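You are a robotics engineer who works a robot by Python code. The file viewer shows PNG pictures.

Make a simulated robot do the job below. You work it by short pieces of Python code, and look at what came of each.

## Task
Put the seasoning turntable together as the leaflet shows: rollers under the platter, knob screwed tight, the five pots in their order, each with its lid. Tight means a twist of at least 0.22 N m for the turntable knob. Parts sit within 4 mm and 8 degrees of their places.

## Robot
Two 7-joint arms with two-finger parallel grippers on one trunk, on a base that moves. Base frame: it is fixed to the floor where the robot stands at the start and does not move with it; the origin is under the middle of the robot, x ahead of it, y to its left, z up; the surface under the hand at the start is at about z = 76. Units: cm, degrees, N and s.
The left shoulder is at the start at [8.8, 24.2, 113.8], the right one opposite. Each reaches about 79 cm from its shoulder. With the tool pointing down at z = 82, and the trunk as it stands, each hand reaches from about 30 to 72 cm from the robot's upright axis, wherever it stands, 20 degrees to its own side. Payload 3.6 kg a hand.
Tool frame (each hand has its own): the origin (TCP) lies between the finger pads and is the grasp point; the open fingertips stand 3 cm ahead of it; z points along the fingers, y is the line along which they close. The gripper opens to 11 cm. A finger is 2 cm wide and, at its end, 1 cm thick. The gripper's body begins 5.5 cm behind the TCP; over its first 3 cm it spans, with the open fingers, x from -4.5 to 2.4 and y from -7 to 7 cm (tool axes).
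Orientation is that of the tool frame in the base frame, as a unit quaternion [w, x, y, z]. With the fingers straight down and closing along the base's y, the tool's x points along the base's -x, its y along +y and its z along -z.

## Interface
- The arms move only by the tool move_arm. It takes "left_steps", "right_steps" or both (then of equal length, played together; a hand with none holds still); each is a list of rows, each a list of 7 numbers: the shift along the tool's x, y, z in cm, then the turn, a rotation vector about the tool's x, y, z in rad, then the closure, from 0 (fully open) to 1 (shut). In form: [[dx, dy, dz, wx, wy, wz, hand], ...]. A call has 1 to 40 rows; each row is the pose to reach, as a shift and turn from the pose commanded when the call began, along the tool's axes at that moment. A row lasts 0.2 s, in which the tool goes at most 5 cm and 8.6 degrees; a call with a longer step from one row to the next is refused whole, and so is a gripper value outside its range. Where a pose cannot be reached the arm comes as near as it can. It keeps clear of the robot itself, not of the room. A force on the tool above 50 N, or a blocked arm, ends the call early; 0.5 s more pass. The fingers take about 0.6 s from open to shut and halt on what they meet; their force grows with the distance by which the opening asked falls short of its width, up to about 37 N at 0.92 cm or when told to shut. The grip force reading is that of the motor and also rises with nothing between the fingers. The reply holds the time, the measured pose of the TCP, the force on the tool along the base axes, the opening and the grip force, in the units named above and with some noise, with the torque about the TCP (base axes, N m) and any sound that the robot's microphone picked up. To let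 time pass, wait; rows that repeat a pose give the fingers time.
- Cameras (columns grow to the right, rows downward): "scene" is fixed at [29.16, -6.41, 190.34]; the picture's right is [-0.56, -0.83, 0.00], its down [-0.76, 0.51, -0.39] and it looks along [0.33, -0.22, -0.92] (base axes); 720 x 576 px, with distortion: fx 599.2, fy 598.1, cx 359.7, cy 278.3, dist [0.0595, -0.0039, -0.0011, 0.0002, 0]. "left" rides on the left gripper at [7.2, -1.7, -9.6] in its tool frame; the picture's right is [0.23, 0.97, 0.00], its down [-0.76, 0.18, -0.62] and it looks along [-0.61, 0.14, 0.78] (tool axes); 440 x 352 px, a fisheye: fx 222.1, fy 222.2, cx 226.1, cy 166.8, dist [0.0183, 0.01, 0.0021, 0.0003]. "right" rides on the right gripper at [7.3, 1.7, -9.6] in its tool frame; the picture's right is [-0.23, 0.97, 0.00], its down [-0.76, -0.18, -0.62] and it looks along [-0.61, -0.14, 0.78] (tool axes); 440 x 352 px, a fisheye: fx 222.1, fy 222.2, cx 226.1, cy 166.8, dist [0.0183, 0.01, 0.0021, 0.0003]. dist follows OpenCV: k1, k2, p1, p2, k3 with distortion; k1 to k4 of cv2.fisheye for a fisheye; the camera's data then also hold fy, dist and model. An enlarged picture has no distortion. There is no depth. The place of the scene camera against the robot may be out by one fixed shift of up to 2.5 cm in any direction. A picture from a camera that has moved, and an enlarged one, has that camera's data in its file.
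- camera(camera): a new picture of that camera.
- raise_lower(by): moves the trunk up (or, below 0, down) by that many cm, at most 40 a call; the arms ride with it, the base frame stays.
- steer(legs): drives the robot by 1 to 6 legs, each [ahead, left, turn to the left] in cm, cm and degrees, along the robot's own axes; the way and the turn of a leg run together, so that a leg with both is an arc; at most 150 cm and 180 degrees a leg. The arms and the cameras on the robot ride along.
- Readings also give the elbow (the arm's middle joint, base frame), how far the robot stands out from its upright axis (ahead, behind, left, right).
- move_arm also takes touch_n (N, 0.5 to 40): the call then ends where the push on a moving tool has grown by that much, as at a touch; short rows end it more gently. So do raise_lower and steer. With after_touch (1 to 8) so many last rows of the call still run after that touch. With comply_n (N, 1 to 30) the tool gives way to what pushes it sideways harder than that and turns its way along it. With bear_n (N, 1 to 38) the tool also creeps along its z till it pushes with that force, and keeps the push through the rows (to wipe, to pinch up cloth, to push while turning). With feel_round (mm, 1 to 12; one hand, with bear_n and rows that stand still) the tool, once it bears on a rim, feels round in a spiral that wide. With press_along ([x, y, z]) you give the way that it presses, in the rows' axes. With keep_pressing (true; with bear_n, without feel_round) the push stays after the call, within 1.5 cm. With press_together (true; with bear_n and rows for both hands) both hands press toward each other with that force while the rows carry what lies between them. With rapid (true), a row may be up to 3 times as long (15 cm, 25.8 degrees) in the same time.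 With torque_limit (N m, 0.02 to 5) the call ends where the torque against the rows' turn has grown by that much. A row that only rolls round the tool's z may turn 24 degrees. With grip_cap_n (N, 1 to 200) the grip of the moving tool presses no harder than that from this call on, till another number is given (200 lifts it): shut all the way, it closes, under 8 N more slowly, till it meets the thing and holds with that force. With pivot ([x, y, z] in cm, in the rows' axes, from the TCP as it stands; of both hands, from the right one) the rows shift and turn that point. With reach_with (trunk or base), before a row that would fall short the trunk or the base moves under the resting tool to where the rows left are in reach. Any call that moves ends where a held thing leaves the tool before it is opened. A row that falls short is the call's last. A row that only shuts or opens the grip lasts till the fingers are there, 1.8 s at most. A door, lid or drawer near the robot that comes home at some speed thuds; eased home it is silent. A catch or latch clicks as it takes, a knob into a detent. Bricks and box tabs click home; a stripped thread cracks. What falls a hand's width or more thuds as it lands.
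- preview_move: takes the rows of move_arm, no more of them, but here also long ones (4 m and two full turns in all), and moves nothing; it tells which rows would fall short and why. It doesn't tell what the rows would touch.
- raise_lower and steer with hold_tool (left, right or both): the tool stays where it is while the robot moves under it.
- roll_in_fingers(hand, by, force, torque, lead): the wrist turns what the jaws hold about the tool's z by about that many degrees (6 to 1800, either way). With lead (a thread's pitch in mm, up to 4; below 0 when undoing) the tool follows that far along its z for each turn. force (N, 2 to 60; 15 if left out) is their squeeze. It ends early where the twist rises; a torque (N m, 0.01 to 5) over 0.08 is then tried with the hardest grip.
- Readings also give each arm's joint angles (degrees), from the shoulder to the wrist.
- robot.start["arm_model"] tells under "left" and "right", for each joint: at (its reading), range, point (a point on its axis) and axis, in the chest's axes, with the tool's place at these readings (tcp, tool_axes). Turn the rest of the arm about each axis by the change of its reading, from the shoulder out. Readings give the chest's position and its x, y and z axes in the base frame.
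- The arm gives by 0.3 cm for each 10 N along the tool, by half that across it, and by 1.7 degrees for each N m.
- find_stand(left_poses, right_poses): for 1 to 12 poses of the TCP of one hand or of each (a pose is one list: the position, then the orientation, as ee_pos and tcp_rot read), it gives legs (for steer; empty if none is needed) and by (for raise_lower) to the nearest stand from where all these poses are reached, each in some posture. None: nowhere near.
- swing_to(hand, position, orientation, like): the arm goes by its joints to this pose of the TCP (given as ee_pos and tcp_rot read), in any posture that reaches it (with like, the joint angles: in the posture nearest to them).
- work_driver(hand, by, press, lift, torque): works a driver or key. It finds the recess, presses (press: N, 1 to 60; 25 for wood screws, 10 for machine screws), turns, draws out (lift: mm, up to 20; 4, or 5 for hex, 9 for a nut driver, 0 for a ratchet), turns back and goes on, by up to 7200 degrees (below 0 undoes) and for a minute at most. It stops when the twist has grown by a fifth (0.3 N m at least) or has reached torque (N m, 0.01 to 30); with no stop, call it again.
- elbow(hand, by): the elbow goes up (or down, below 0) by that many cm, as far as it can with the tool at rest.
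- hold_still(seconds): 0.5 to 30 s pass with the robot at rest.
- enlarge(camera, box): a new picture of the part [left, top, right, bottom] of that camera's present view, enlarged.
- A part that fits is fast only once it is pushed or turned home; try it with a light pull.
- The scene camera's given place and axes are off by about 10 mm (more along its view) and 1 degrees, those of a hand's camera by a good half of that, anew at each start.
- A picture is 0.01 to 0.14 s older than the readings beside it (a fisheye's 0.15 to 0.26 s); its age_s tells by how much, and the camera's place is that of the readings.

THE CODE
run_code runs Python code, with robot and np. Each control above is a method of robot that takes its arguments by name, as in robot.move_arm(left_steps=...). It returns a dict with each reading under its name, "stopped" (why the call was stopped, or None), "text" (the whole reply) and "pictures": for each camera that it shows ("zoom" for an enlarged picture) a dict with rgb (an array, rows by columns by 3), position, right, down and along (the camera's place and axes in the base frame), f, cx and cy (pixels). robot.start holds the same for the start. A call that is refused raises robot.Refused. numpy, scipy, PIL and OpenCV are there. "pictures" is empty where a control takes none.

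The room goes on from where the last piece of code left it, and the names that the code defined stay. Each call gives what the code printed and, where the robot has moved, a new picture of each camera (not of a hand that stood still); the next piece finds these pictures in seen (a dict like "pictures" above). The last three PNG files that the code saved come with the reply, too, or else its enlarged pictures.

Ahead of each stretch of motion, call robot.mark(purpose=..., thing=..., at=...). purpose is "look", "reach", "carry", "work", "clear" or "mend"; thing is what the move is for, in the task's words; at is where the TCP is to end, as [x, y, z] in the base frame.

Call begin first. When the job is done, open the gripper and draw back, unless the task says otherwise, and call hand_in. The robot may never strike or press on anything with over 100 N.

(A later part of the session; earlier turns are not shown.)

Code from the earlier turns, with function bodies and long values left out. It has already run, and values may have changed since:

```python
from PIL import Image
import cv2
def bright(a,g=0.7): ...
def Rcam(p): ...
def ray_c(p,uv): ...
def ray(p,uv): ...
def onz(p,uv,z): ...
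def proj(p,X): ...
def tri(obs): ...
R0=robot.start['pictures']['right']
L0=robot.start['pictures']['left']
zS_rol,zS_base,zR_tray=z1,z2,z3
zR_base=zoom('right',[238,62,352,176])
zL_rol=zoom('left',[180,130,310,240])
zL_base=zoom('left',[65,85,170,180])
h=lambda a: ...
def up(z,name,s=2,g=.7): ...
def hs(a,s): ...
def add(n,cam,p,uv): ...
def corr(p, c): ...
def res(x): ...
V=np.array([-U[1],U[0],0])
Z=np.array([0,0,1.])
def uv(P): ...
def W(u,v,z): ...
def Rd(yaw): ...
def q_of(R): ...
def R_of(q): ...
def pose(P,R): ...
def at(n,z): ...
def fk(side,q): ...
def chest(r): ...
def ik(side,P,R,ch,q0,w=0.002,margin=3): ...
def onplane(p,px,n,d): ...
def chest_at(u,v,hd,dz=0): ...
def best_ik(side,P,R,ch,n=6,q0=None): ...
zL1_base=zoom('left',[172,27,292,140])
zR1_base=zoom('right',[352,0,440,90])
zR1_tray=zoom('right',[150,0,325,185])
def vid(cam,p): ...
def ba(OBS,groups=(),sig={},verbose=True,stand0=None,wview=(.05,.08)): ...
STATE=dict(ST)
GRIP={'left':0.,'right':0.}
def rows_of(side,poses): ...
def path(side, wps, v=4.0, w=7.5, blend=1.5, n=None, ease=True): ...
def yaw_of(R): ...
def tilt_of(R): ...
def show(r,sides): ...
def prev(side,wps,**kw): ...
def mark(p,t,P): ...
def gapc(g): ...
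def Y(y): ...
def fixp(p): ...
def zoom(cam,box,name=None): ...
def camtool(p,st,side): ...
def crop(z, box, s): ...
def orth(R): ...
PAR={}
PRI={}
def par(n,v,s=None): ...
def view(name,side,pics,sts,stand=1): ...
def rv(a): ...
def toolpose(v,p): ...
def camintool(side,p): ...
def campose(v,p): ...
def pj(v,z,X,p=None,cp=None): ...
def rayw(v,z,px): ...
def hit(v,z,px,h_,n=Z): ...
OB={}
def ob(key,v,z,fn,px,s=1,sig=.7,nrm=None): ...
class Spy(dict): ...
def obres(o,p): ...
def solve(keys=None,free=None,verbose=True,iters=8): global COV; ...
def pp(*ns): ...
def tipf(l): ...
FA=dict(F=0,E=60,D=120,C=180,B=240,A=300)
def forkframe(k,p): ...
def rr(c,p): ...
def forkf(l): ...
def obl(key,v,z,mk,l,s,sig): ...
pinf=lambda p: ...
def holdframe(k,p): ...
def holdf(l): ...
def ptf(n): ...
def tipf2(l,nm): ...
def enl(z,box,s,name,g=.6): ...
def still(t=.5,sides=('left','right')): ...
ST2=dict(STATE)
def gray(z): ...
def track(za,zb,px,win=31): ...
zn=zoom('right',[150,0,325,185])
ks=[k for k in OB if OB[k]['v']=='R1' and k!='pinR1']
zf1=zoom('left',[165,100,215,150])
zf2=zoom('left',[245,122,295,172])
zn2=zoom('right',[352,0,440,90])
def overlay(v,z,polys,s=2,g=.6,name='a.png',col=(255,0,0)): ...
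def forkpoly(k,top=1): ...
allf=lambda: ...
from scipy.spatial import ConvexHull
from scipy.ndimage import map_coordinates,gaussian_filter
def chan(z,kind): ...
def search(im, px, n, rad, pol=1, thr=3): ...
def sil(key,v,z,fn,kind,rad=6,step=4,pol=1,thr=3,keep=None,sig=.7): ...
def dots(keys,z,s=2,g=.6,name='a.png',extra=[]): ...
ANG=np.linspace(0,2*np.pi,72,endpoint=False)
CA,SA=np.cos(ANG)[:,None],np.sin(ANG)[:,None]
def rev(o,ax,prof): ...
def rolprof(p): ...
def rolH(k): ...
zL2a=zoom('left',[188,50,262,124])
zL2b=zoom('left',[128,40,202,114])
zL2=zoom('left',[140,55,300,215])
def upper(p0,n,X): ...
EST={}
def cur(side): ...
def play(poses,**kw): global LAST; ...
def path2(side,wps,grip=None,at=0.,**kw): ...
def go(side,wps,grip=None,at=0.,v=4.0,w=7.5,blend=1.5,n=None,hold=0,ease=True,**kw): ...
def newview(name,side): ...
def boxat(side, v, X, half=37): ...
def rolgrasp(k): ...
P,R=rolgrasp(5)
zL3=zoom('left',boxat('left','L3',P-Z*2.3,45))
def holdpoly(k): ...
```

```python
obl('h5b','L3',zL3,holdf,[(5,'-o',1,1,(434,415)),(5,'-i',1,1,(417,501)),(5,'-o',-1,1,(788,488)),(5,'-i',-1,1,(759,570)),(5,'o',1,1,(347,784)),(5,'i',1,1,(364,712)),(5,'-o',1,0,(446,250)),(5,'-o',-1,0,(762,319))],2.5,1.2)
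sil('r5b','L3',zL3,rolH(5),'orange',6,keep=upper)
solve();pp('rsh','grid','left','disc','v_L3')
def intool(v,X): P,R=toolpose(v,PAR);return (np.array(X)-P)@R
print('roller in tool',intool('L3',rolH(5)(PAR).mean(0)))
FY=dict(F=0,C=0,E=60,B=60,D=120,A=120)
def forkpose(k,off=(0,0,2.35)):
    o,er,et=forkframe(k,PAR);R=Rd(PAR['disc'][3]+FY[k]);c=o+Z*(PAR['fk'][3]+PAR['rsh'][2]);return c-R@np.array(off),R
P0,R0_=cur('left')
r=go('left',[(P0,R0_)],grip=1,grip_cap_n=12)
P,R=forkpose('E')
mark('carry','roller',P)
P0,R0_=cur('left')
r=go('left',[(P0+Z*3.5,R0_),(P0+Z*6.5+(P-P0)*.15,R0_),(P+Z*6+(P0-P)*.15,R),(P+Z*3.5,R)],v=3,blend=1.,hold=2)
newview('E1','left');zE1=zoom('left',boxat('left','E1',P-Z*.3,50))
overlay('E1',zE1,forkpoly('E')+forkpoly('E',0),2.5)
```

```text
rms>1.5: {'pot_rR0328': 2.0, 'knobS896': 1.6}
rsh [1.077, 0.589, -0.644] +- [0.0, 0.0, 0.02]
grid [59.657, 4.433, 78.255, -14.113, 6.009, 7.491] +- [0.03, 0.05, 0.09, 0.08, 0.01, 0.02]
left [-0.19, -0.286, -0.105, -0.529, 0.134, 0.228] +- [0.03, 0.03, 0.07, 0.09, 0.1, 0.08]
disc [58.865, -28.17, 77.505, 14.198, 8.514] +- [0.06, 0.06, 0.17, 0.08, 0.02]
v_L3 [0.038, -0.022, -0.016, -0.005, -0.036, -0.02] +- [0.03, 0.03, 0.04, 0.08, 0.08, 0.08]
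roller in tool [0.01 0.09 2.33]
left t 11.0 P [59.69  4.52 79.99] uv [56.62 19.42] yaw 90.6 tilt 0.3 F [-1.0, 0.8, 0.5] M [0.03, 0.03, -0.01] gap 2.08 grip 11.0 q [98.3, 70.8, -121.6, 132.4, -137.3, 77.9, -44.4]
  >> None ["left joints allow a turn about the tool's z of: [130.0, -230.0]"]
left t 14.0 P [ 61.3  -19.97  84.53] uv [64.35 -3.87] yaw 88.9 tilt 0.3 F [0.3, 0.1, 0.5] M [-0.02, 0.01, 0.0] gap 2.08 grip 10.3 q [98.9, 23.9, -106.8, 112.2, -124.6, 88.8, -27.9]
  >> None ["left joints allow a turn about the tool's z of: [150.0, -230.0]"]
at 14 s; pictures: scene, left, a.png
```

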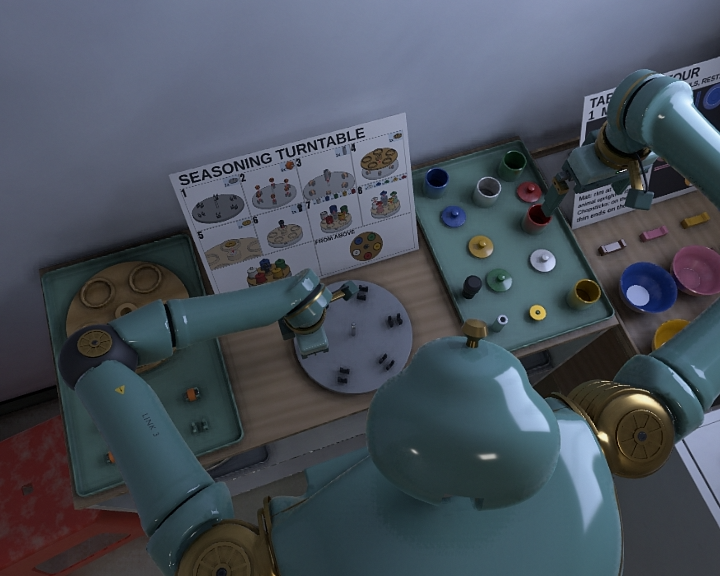

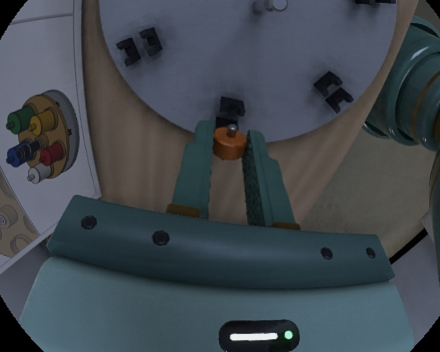

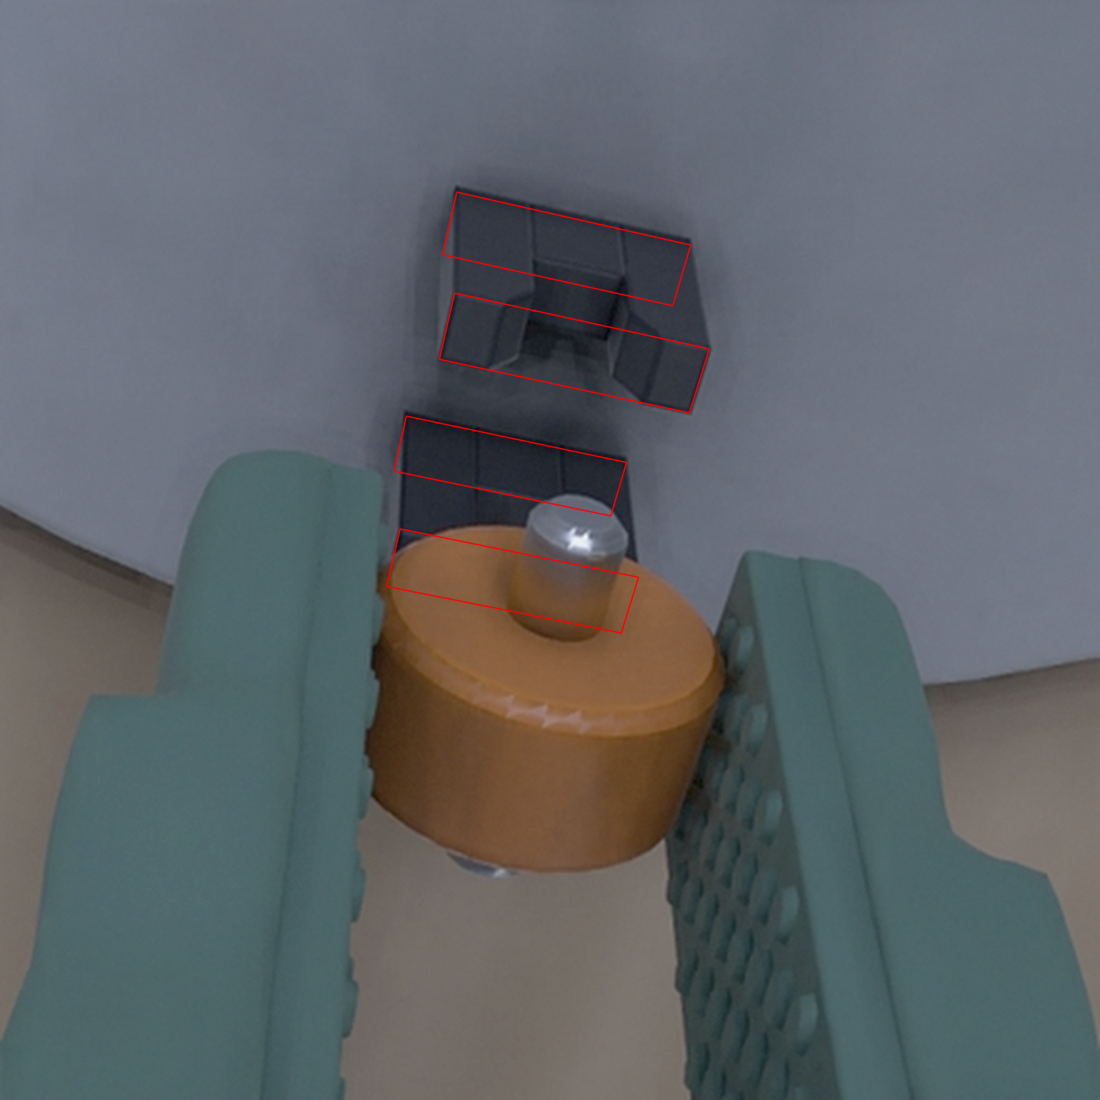

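```python
def occ_mask(z,dil=9):
    a=cv2.GaussianBlur(z['rgb'],(0,0),1.5).astype(float);s=a.sum(2)+10
    teal=((a[...,1]-a[...,0])/s>.055)&((a[...,1]-a[...,2])/s>-.02);org=(a[...,0]-a[...,2])/s>.1
    return cv2.dilate((teal|org).astype(np.uint8),np.ones((dil,dil),np.uint8))>0
def inimg(m,px):
    i=np.clip(np.round(px).astype(int),0,[m.shape[1]-1,m.shape[0]-1]);return m[i[:,1],i[:,0]]
def platef(k,a,b): return forkf([(k,c,t,top) for c in(a,b) for t in(1,-1) for top in(0,1)])
def forksil(v,z,ks,rad=5,tag=''):
    m=occ_mask(z);out=[]
    for k in ks:
        o,er,et=forkframe(k,PAR)
        for j,(a,b) in enumerate((('i','o'),('-i','-o'))):
            oth=cv2.convexHull(pj(v,z,platef(k,*(('-i','-o'),('i','o'))[j])(PAR)).astype(np.float32))
            def keep(p0,n,X):
                slot=(np.abs((X-o)@et)<.66)&((X[:,2]-o[2])>.5)
                far=np.array([cv2.pointPolygonTest(oth,(float(q[0]),float(q[1])),True)<-rad-1 for q in p0])
                return ~slot&far&~inimg(m,p0)
            key='fs%s%s%s%d'%(v,tag,k,j)
            if sil(key,v,z,platef(k,a,b),'dark',rad,4,1,4,keep): out.append(key)
    return out
def rolT(nm):
    def f(p):
        c=p[nm];ax=np.array([1,np.radians(c[3]),np.radians(c[4])]);return rev(c[:3],ax/np.linalg.norm(ax),rolprof(p))
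    return f
def rolprof(p): r_,w_=p['rsh'][:2];return [(r_-.1,-w_),(r_,-w_+.1),(r_,w_-.1),(r_-.1,w_)]
def axleT(nm):
    def f(p):
        c=p[nm];ax=np.array([1,np.radians(c[3]),np.radians(c[4])]);return rev(c[:3],ax/np.linalg.norm(ax),[(.3,.6),(.3,p['axl'][0]-.06),(.24,p['axl'][0])])
    return f
par('axl',[1.3])
def heldroller(nm,z):
    par(nm,[0,0,2.33,0,0],[.3,.05,.15,.7,3])
    for rad in(10,4):
        sil(nm+'s','left',z,rolT(nm),'orange',rad,4,1,4,lambda p0,n,X:(np.abs(X[:,1])<.85)&((np.abs(X[:,1])>.45)))
        solve([nm+'s'],[nm],verbose=False)
    return PAR[nm]
zE1F=zoom('left',[105,15,175,85]);zE1D=zoom('left',[298,55,368,125]);zE1p=zoom('left',[235,0,305,70])
ks=forksil('E1',zE1,'E')+forksil('E1',zE1F,'F')+forksil('E1',zE1D,'D')
forksil('R0',zR_base,'ABCDF',3);forksil('L1',zL1_base,'ABCDEF',3);forksil('R2',zn2,'ABCDF',3)
for k in [k for k in OB if k in('r5','r2','r3','r4','r5b') or k.startswith('rS')]: pass
solve();pp('rsh','fk','disc','left','v_E1','grid')
print(heldroller('hE',zE1),COV['hE'])
dots([k for k in ks if 'E1E' in k]+['hEs'],zE1,2.5);dots([k for k in ks if 'E1F' in k],zE1F,2,name='b.png');overlay('E1',zE1p,[pinf(PAR),rev(pinf(PAR)[0],Z,[(.4,-.06)]),rev(PAR['disc'][:3],Z,[(.4,0)])],2,name='c.png')
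```

```text
rms>1.5: {'pot_rR0328': 2.1, 'lid_bR0328': 1.5, 'knobS896': 2.1}
rsh [1.077, 0.595, -0.628] +- [0.0, 0.0, 0.02]
fk [0.674, 1.164, 0.889, 1.866] +- [0.0, 0.0, 0.0, 0.01]
disc [58.861, -28.118, 77.559, 14.256, 8.491] +- [0.03, 0.03, 0.08, 0.06, 0.01]
left [-0.235, -0.319, -0.091, -0.647, 0.293, 0.29] +- [0.02, 0.03, 0.06, 0.07, 0.07, 0.06]
v_E1 [0.018, 0.066, 0.001, 0.121, 0.137, -0.007] +- [0.03, 0.03, 0.04, 0.07, 0.07, 0.05]
grid [59.643, 4.411, 78.293, -14.077, 5.992, 7.479] +- [0.03, 0.05, 0.08, 0.06, 0.01, 0.01]
[ 0.09 -0.04  2.24  0.8  -0.1 ] [0.04 0.01 0.07 0.51 1.28]
at 14 s; pictures: a.png, b.png, c.png
```

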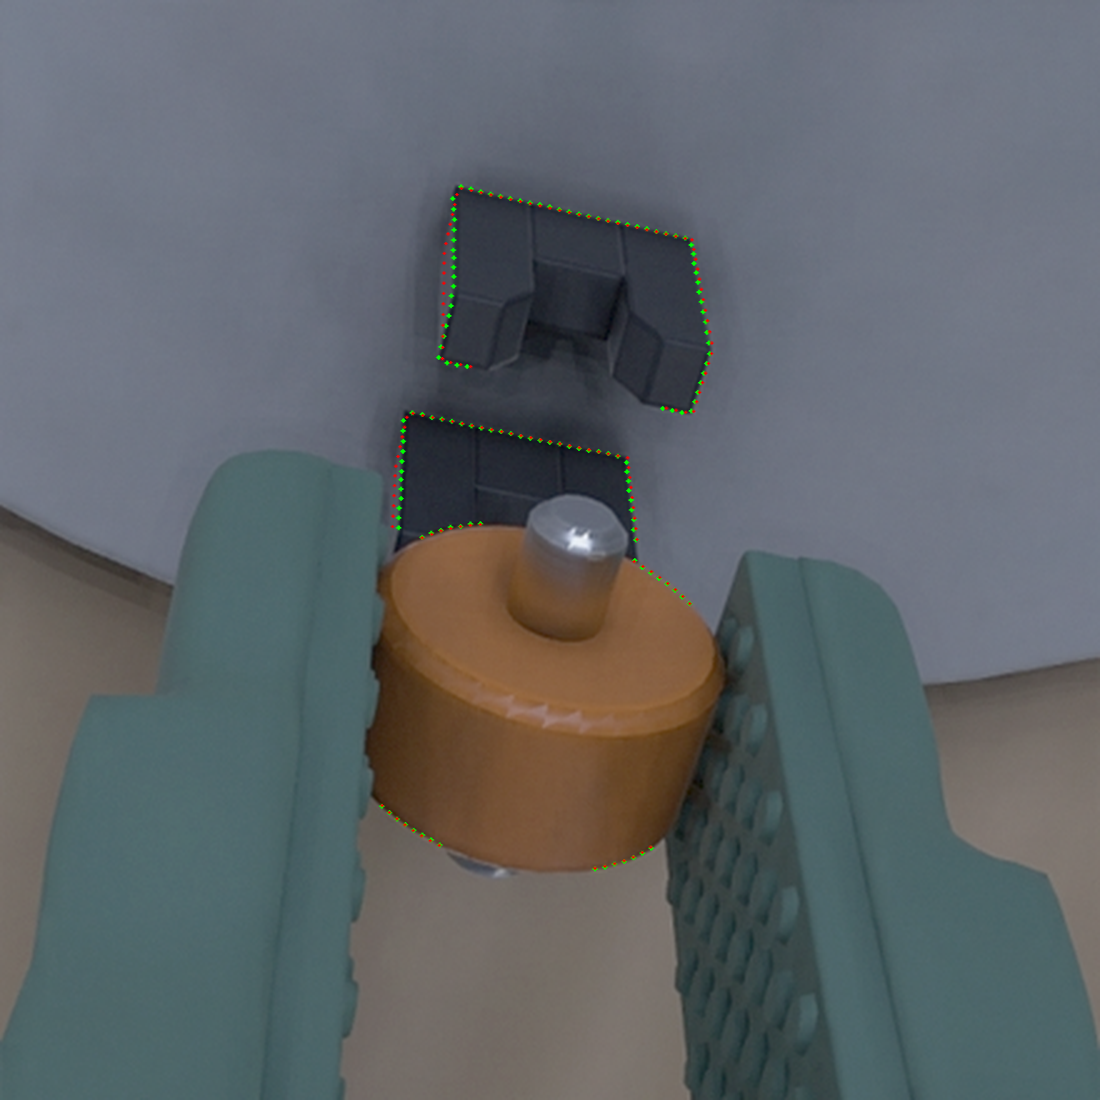

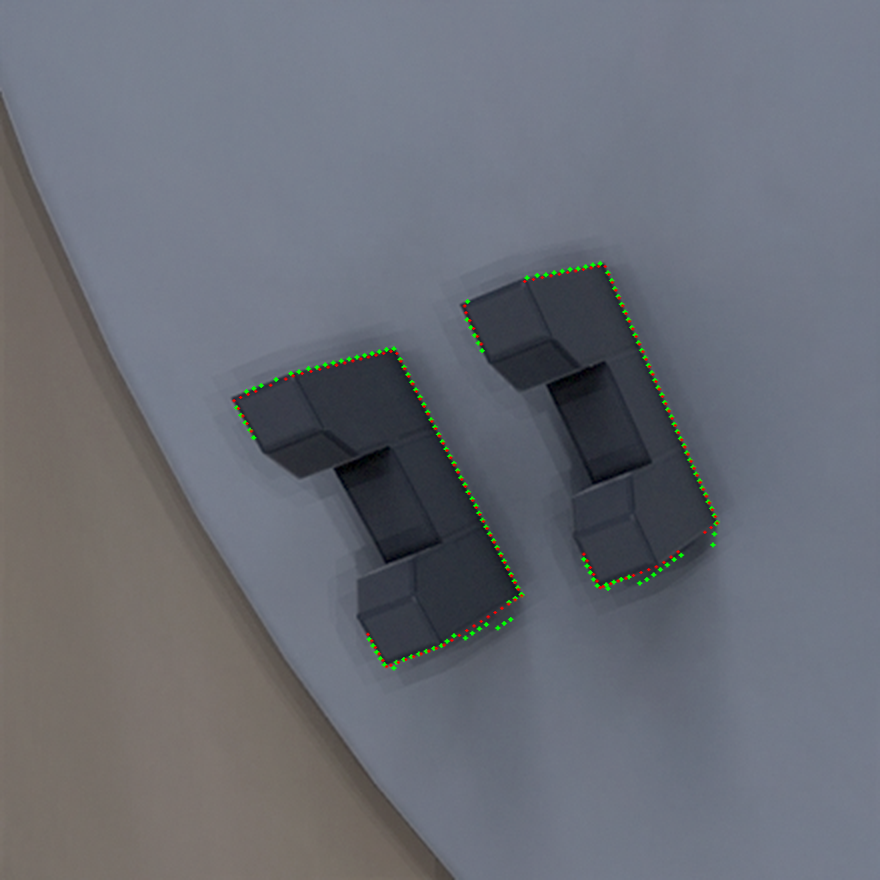

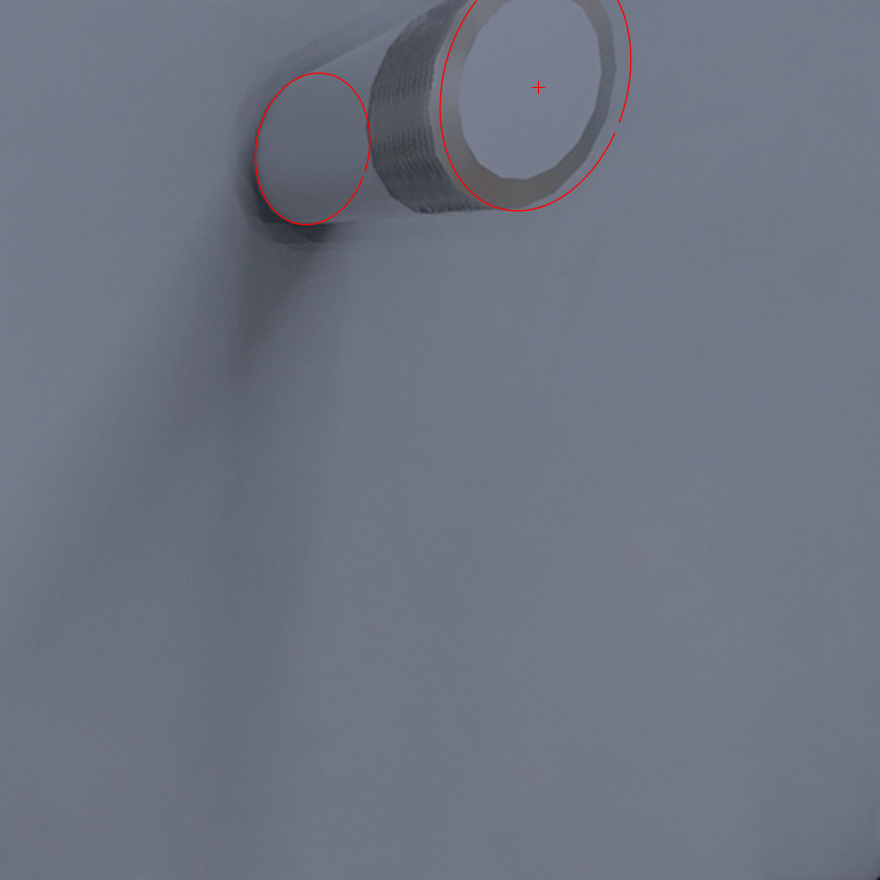

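```python
ob('pinE1','E1',zE1p,pinf,[(532,86)],2,2)
solve(verbose=False)
PRI['hE']=(np.array([0,0,2.33,0,0]),np.array([.3,.03,.03,.7,2]));solve(['hEs'],['hE'],verbose=False);print(PAR['hE'])
P,R=forkpose('E',PAR['hE'][:3]);print(P,cur('left')[0])
mark('carry','roller',P)
r=go('left',[(P+Z*2.2,R),(P-Z*.2,R)],v=.6,blend=.3,touch_n=4)
z=zoom('left',[185,85,280,180]);up(z,'a.png',2.5,.6)
```

```text
[ 0.05 -0.02  2.32  0.82 -0.86]
[ 61.16 -19.89  81.09] [ 61.34 -19.9   84.55]
left t 16.3 P [ 61.16 -19.93  81.19] uv [64.21 -3.87] yaw 88.8 tilt 0.1 F [-0.7, 0.9, 2.2] M [0.03, 0.0, -0.03] gap 2.08 grip 11.1 q [95.1, 23.1, -108.9, 110.3, -128.1, 85.7, -26.2]
  >> stopped in row 8 (left hand): the force on the tool changed by as much as was asked; the commanded pose now lies on the row's line, as far along as the tool got ["left joints allow a turn about the tool's z of: [160.0, -220.0]", "stopped in row 8 (left hand): the force on the tool changed by as much as was asked; the commanded pose now lies on the row's line, as far along as the tool got"]
at 16 s; pictures: scene, left, a.png
```

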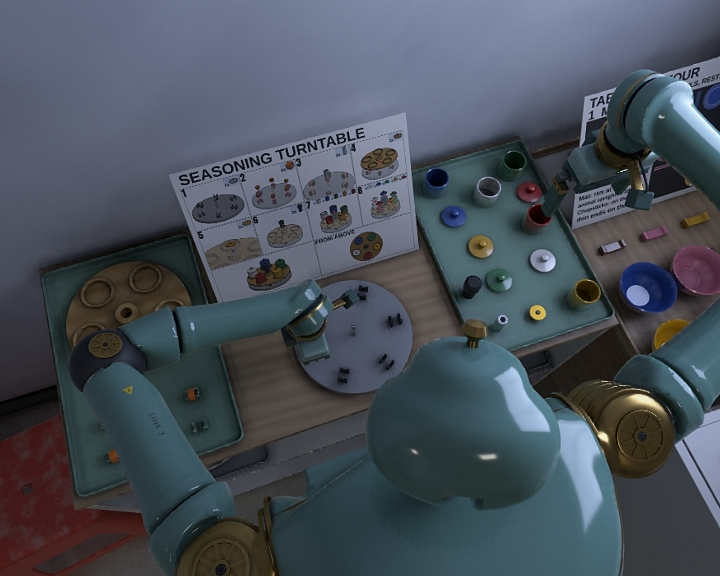

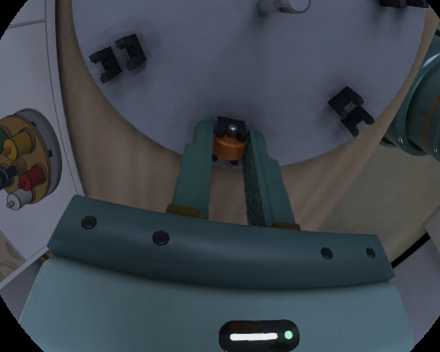

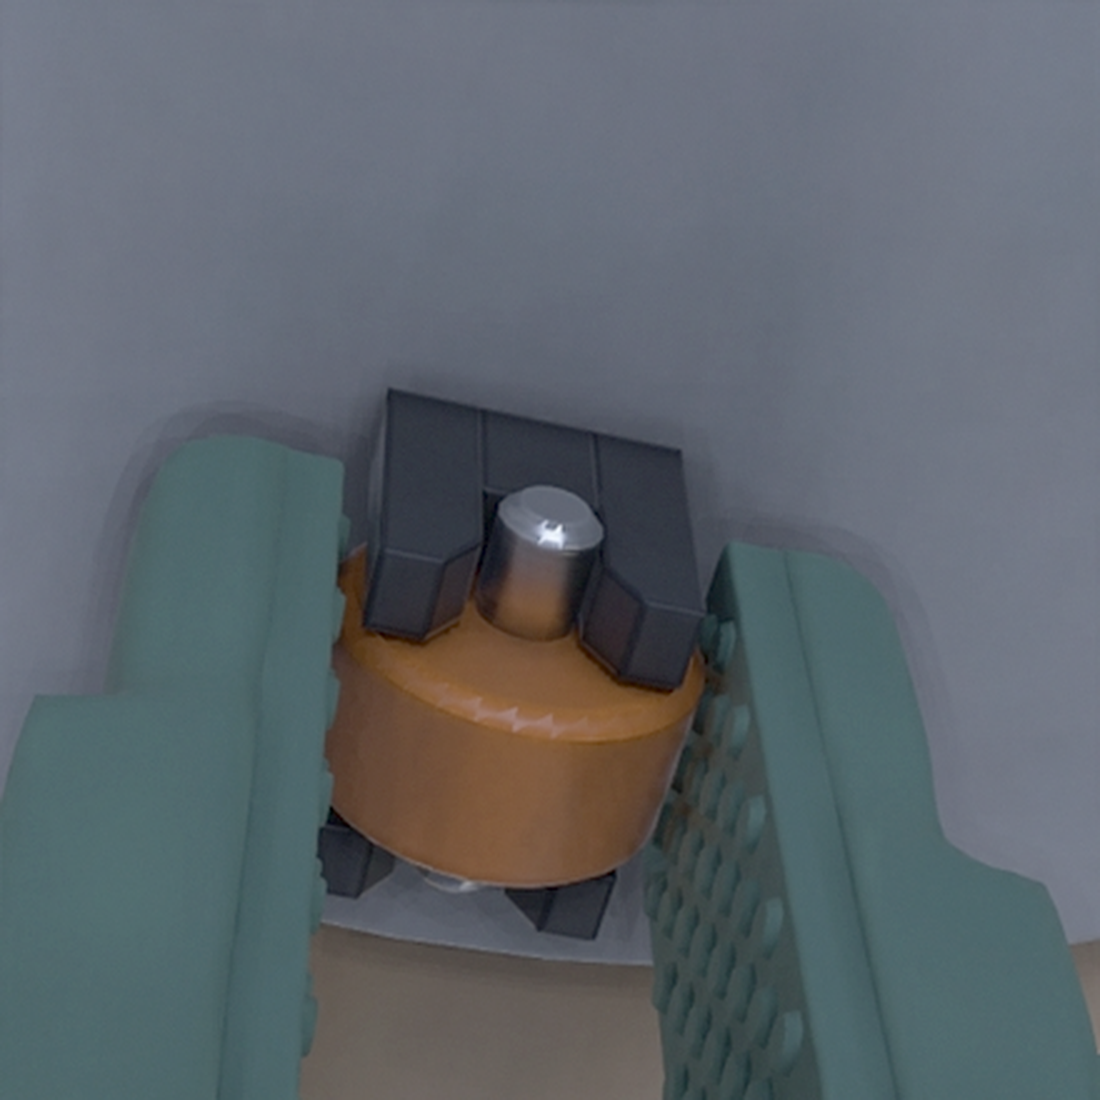

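```python
GO=gapc(4.4)
def holdsil(v,z,k):
    return sil('rr%s%d'%(v,k),v,z,rolH(k),'orange',8,keep=upper)
def to_roller(k):
    P0,R0_=cur('left');P,R=rolgrasp(k)
    mark('clear','roller',P0+Z*3)
    go('left',[(P0,R0_)],grip=GO)
    mark('reach','roller',P)
    P0,R0_=cur('left');top=max(P0[2]+5,88.5 if (P0@V)<-6 else 0)
    a=P0+(P-P0)*.12;a[2]=top;b=P+(P0-P)*.15;b[2]=86
    wps=[(P0+Z*3.2,R0_),(a,R0_),(b,R),(P+Z*3.2,R),(P,R)]
    go('left',wps,v=3.6,blend=.9,hold=1)
    print('off',uv(cur('left')[0]-P))
def grab_roller(k):
    v='G%d'%k;newview(v,'left');P,R=rolgrasp(k)
    z=zoom('left',boxat('left',v,P-Z*2.3,45))
    for it in range(2):
        holdsil(v,z,k);solve(['rr%s%d'%(v,k)],['v_'+v],verbose=False)
    c=intool(v,rolH(k)(PAR).mean(0));print('roller in tool',c,PAR['v_'+v])
    overlay(v,z,holdpoly(k),2)
    return c
newview('E2','left')
to_roller(2);c=grab_roller(2)
zz=zoom('scene',[288,275,418,400]);up(zz,'b.png',1.3,.6)
```

```text
left t 16.9 P [ 61.07 -19.96  81.22] uv [64.13 -3.92] yaw 88.8 tilt 0.0 F [-0.4, -0.7, -0.3] M [0.02, 0.04, 0.01] gap 4.42 grip 0.0 q [95.0, 23.1, -108.9, 110.2, -128.1, 85.7, -26.3]
  >> None ["left joints allow a turn about the tool's z of: [160.0, -220.0]"]
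left t 19.6 P [65.41  2.99 79.85] uv [62.54 19.38] yaw 90.2 tilt 0.2 F [0.1, 0.0, -0.6] M [0.0, 0.0, 0.02] gap 4.42 grip 0.0 q [98.5, 64.2, -117.4, 121.1, -129.4, 77.1, -50.7]
  >> None ["left joints allow a turn about the tool's z of: [130.0, -250.0]"]
off [-0.05  0.01 -0.14]
roller in tool [-0.13 -0.01  2.15] [-0.03 -0.16 -0.13 -0.02  0.    0.  ]
at 20 s; pictures: scene, left, a.png, b.png
```

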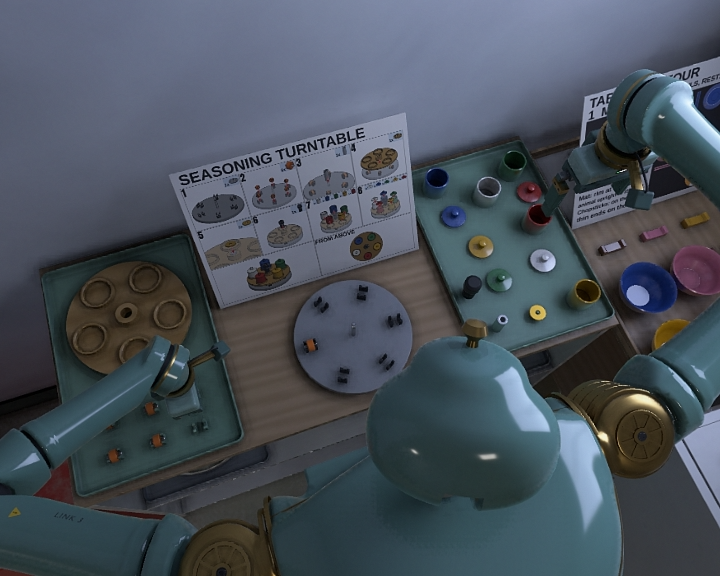

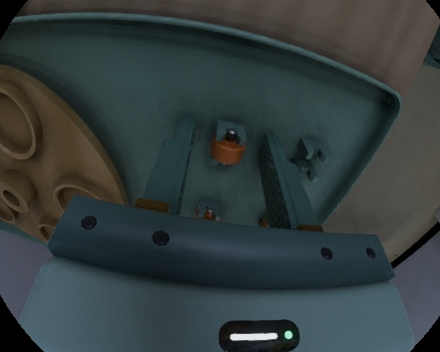

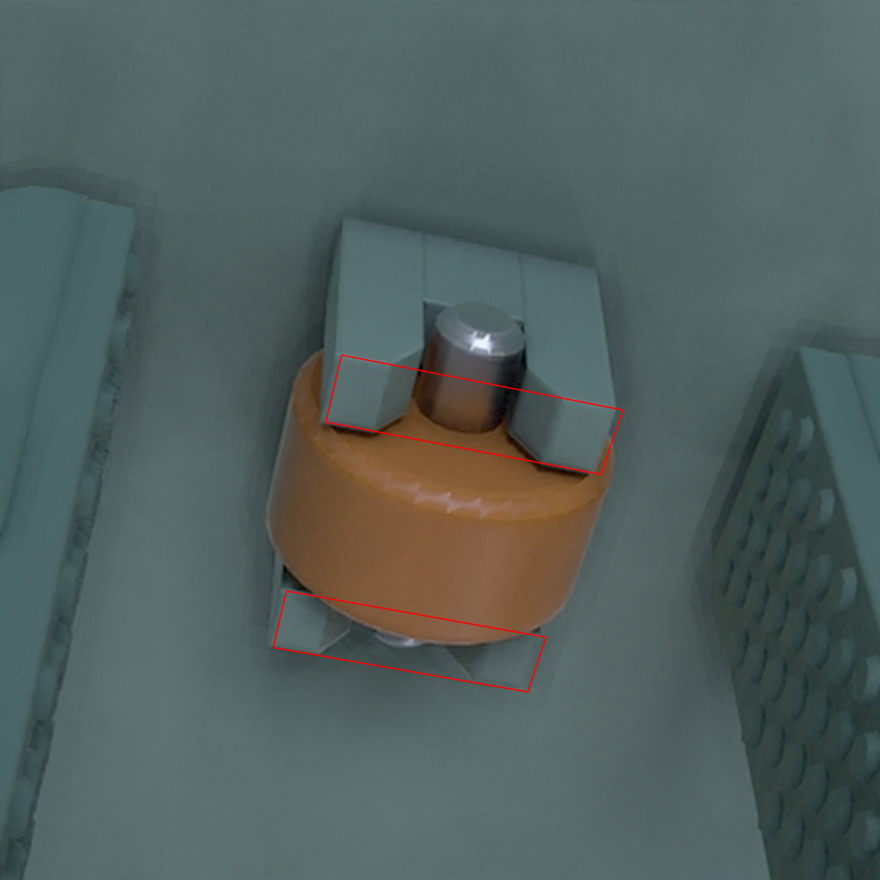

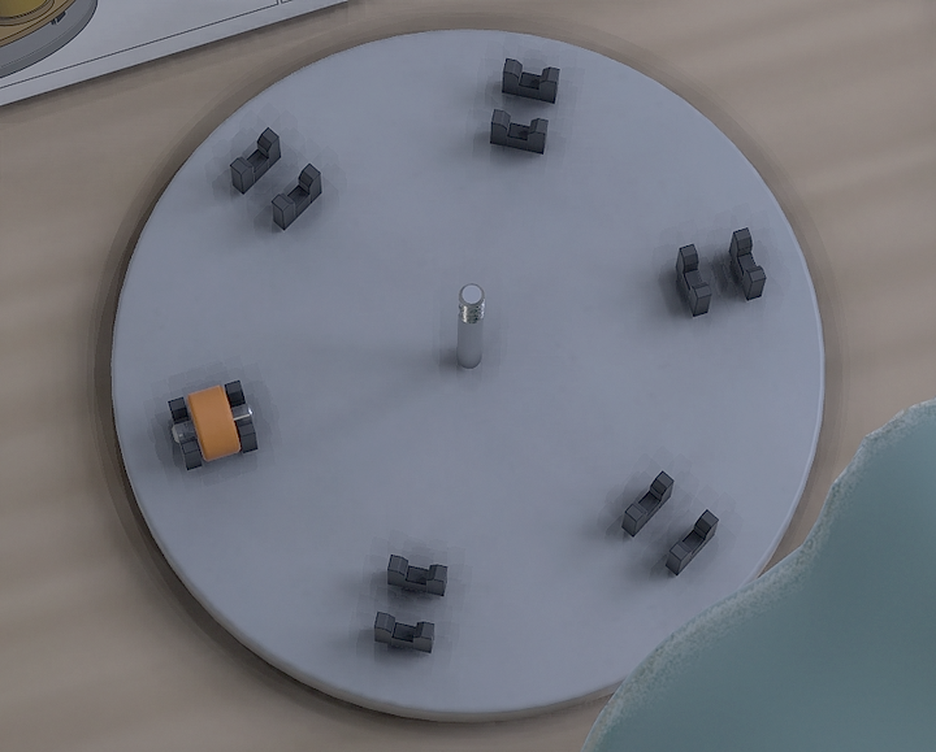

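```python
def warp(za,zb,sh=(0,0)):
    s=zb['f']/za['f'];M=np.array([[s,0,zb['cx']-s*za['cx']+sh[0]],[0,s,zb['cy']-s*za['cy']+sh[1]]])
    q=dict(zb);q['rgb']=cv2.warpAffine(za['rgb'],M,zb['rgb'].shape[1::-1],flags=cv2.INTER_CUBIC,borderMode=cv2.BORDER_REPLICATE);return q,M
HC=[('-o',1,1),('-i',1,1),('-o',-1,1),('-i',-1,1),('o',1,1),('i',1,1),('-o',1,0),('-o',-1,0)]
def grab_roller(k,new=True):
    v='G%d'%k
    if new: newview(v,'left')
    OB.pop('rr%s%d'%(v,k),None);PAR['v_'+v][:]=0
    P,R=rolgrasp(k);z=zoom('left',boxat('left',v,P-Z*2.3,45));fn=holdf([(k,)+c for c in HC])
    q,M=warp(zL3,z);p0=np.c_[OB['h5b']['px'],np.ones(8)]@M.T;sh=(pj(v,z,fn(PAR))-p0).mean(0)
    q,M=warp(zL3,z,sh);p0=np.c_[OB['h5b']['px'],np.ones(8)]@M.T
    ob('hc'+v,v,z,fn,track(q,z,p0,25),1,1.2);solve(['hc'+v],['v_'+v],verbose=False)
    c=intool(v,rolH(k)(PAR).mean(0));print('roller in tool',c,PAR['v_'+v],'rms',np.std(obres(OB['hc'+v],PAR)))
    dots(['hc'+v],z,2,name='a.png');return c
def carry_roller(k,f,c):
    P0,R0_=cur('left');Pg=P0+R0_@[0,c[1],0]
    mark('reach','roller',Pg)
    r=go('left',[(Pg,R0_)],grip=1,grip_cap_n=12)
    assert 1.9<r['left_finger_gap']<2.3
    P,R=forkpose(f,(c[0],0,c[2]));mark('carry','roller',P)
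    P0,R0_=cur('left');top=88.8 if f in 'ABC' else 86.8
    a=P0+(P-P0)*.15;a[2]=top-1.5;b=P+(P0-P)*(.08 if f in 'ABC' else .15);b[2]=top
    m=(a+b)/2;m[2]=top
    go('left',[(P0+Z*3.2,R0_),(a,R0_),(b,R),(P+Z*3.2,R)],v=3.6,blend=.9,hold=2)
    v=f+'1';newview(v,'left');z=zoom('left',boxat('left',v,P-Z*.3,50));nm='h'+f
    for rad in(10,5):
        ks=forksil(v,z,f,rad);solve(ks,['v_'+v],verbose=False)
    par(nm,[c[0],0,c[2],0,0],[.1,.03,.03,.7,2]);heldroller(nm,z)
    print('view',PAR['v_'+v],'held',PAR[nm],'rms',[round(float(np.std(obres(OB[k],PAR))),1) for k in ks+[nm+'s']])
    dots(ks+[nm+'s'],z,2,name='b.png')
    print('to go',uv(forkpose(f,PAR[nm][:3])[0]-cur('left')[0]))
c=grab_roller(2,False)
P,R=forkpose('B');prev('left',[(cur('left')[0]+Z*7,None),(P+Z*8,R),(P,R)])
carry_roller(2,'B',c)
```

```text
roller in tool [-0.13 -0.05  2.16] [-0.06 -0.15 -0.11  0.01 -0.01 -0.  ] rms 1.350493519686924
every row is in reach
left t 21.5 P [65.62  2.95 80.  ] uv [62.76 19.4 ] yaw 90.5 tilt 0.2 F [0.6, 0.5, 1.9] M [-0.01, -0.02, -0.02] gap 2.15 grip 10.2 q [98.4, 64.0, -117.3, 120.7, -129.1, 77.1, -50.8]
  >> None ["left joints allow a turn about the tool's z of: [130.0, -250.0]"]
left t 25.0 P [ 56.32 -36.26  83.99] uv [ 63.64 -20.89] yaw 88.9 tilt 0.2 F [0.2, 0.2, 0.5] M [-0.02, -0.02, 0.01] gap 2.1 grip 9.5 q [95.6, -6.9, -103.8, 85.5, -121.7, 91.2, -24.9]
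  >> None ["left joints allow a turn about the tool's z of: [150.0, -220.0]"]
view [ 0.03 -0.12 -0.   -0.02 -0.04  0.04] held [-0.06 -0.03  2.16  0.84 -0.32] rms [0.5, 1.1, 0.3]
to go [ 0.18  0.09 -3.1 ]
at 25 s; pictures: scene, left, a.png, b.png
```

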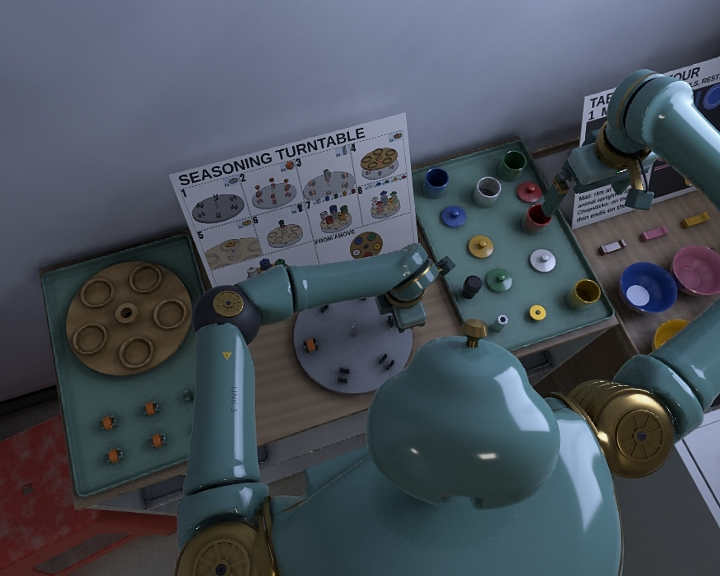

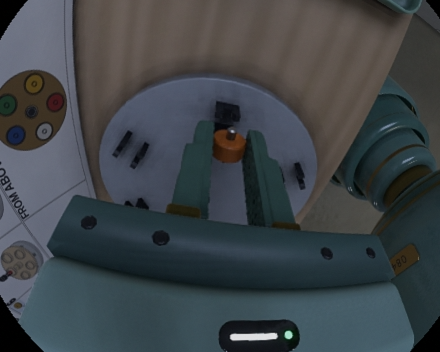

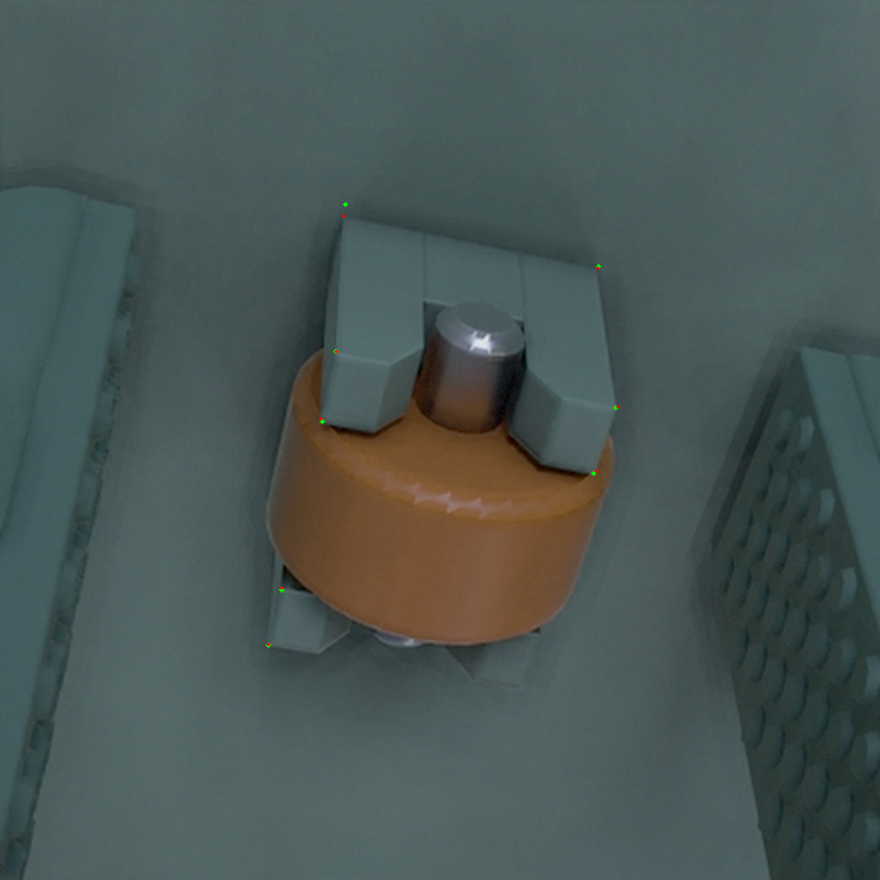

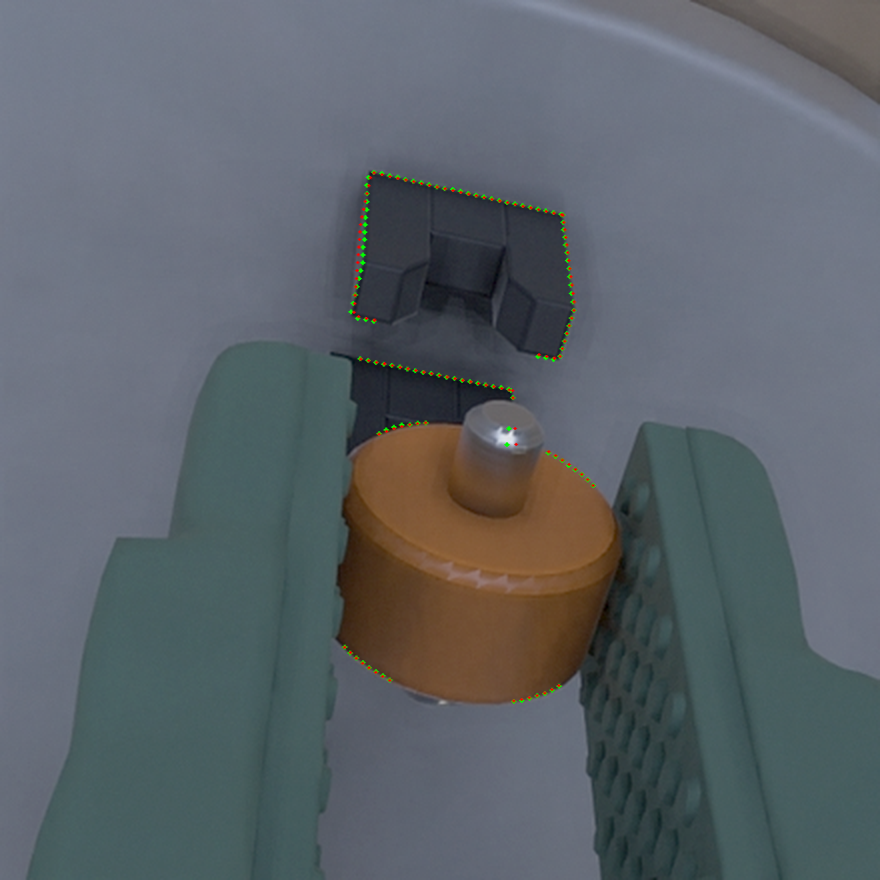

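```python
def seat_roller(f):
    P,R=forkpose(f,PAR['h'+f][:3]);mark('carry','roller',P)
    r=go('left',[(P+Z*2.1,R),(P-Z*.25,R)],v=.6,blend=.3,touch_n=4)
    dz=cur('left')[0][2]-P[2];print('dz',round(dz,2))
    z=zoom('left',[185,85,280,180]);up(z,'c.png',1.6,.6)
    return dz
dz=seat_roller('B')
```

```text
left t 27.1 P [ 56.55 -36.42  81.05] uv [ 63.9  -20.99] yaw 88.9 tilt 0.2 F [-0.8, 1.5, 1.7] M [0.01, 0.02, 0.02] gap 2.1 grip 10.3 q [92.4, -7.6, -105.9, 82.4, -122.9, 88.4, -25.2]
  >> stopped in row 7 (left hand): the force on the tool changed by as much as was asked; the commanded pose now lies on the row's line, as far along as the tool got ["left joints allow a turn about the tool's z of: [150.0, -220.0]", "stopped in row 7 (left hand): the force on the tool changed by as much as was asked; the commanded pose now lies on the row's line, as far along as the tool got"]
dz 0.12
at 27 s; pictures: scene, left, c.png
```

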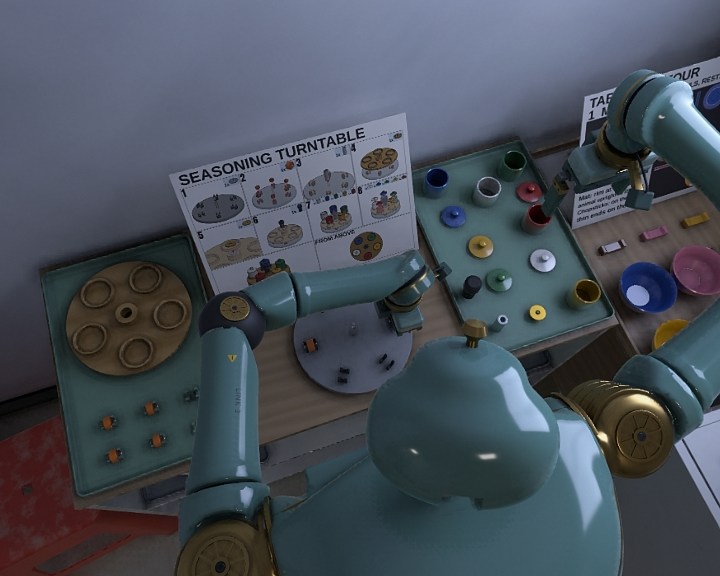

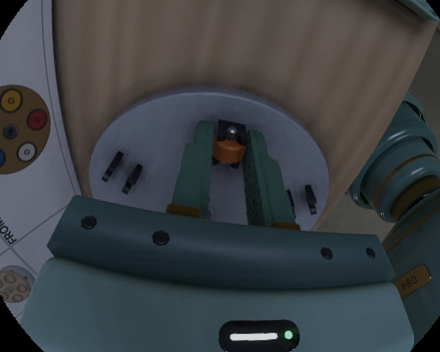

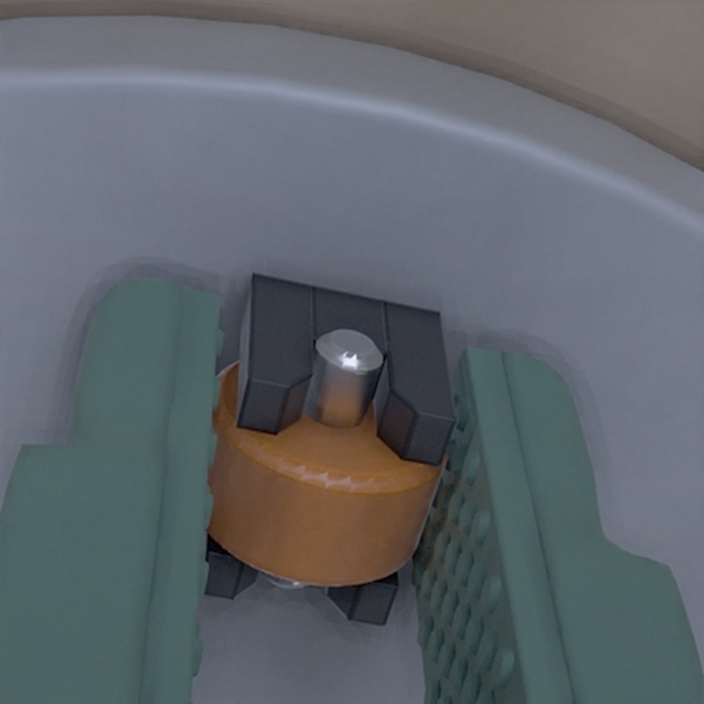

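```python
def triw(obs):
    A=np.zeros((3,3));b=np.zeros(3)
    for v,z,px in obs:
        P,d=rayw(v,z,px);M=np.eye(3)-np.outer(d[0],d[0]);A+=M;b+=M@P
    return np.linalg.solve(A,b)
zlf=zoom('scene',[165,105,425,315])
print('leaflet top right',uv(triw([('S',zlf,(663,20)),('R1',zR1_tray,hs((935,1005),2.5))])),'bottom right',uv(triw([('S',zlf,(700,399)),('R1',zR1_tray,hs((968,665),2.5))])))
newview('B2','left');to_roller(1);c=grab_roller(1)
assert abs(c[0])<.35 and abs(c[1])<.35 and abs(c[2]-2.3)<.35
P,R=forkpose('F');prev('left',[(cur('left')[0]+Z*7,None),(P+Z*6,R),(P,R)])
carry_roller(1,'F',c)
```

```text
leaflet top right [ 96.83 -35.01  85.52] bottom right [ 77.69 -31.39  75.96]
left t 27.8 P [ 56.55 -36.43  81.04] uv [ 63.91 -21.  ] yaw 88.9 tilt 0.1 F [-0.1, 0.2, -0.5] M [0.0, 0.01, -0.01] gap 4.43 grip 0.1 q [92.4, -7.6, -105.9, 82.5, -122.9, 88.4, -25.2]
  >> None ["left joints allow a turn about the tool's z of: [150.0, -220.0]"]
left t 31.7 P [67.29 10.47 79.97] uv [62.48 27.09] yaw 90.2 tilt 0.3 F [0.0, -0.2, -0.3] M [-0.03, 0.04, 0.01] gap 4.43 grip 0.2 q [102.4, 74.6, -120.5, 116.5, -125.2, 75.1, -65.9]
  >> None ["left joints allow a turn about the tool's z of: [110.0, -240.0]"]
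off [-0.05  0.24 -0.02]
roller in tool [0.16 0.01 2.32] [-0.05 -0.07 -0.02 -0.01 -0.02  0.02] rms 0.4875319659810909
every row is in reach
left t 33.8 P [67.59 10.37 80.12] uv [62.79 27.07] yaw 90.4 tilt 0.2 F [-1.3, -1.0, 1.1] M [0.0, 0.01, 0.0] gap 2.13 grip 9.9 q [102.5, 74.5, -120.4, 116.3, -124.8, 75.6, -66.3]
  >> None ["left joints allow a turn about the tool's z of: [110.0, -240.0]"]
left t 37.8 P [ 67.13 -25.97  84.36] uv [71.51 -8.21] yaw 29.0 tilt 0.3 F [0.0, 0.2, -0.8] M [-0.01, 0.01, 0.01] gap 2.11 grip 10.0 q [102.9, 11.8, -111.1, 90.4, -112.2, 82.3, -96.9]
  >> None ["left joints allow a turn about the tool's z of: [70.0, -290.0]"]
view [-0.06 -0.22 -0.07 -0.09 -0.    0.01] held [ 0.23 -0.05  2.34  0.73  2.72] rms [0.7, 0.7, 0.2]
to go [ 0.09  0.31 -3.14]
at 38 s; pictures: scene, left, a.png, b.png
```

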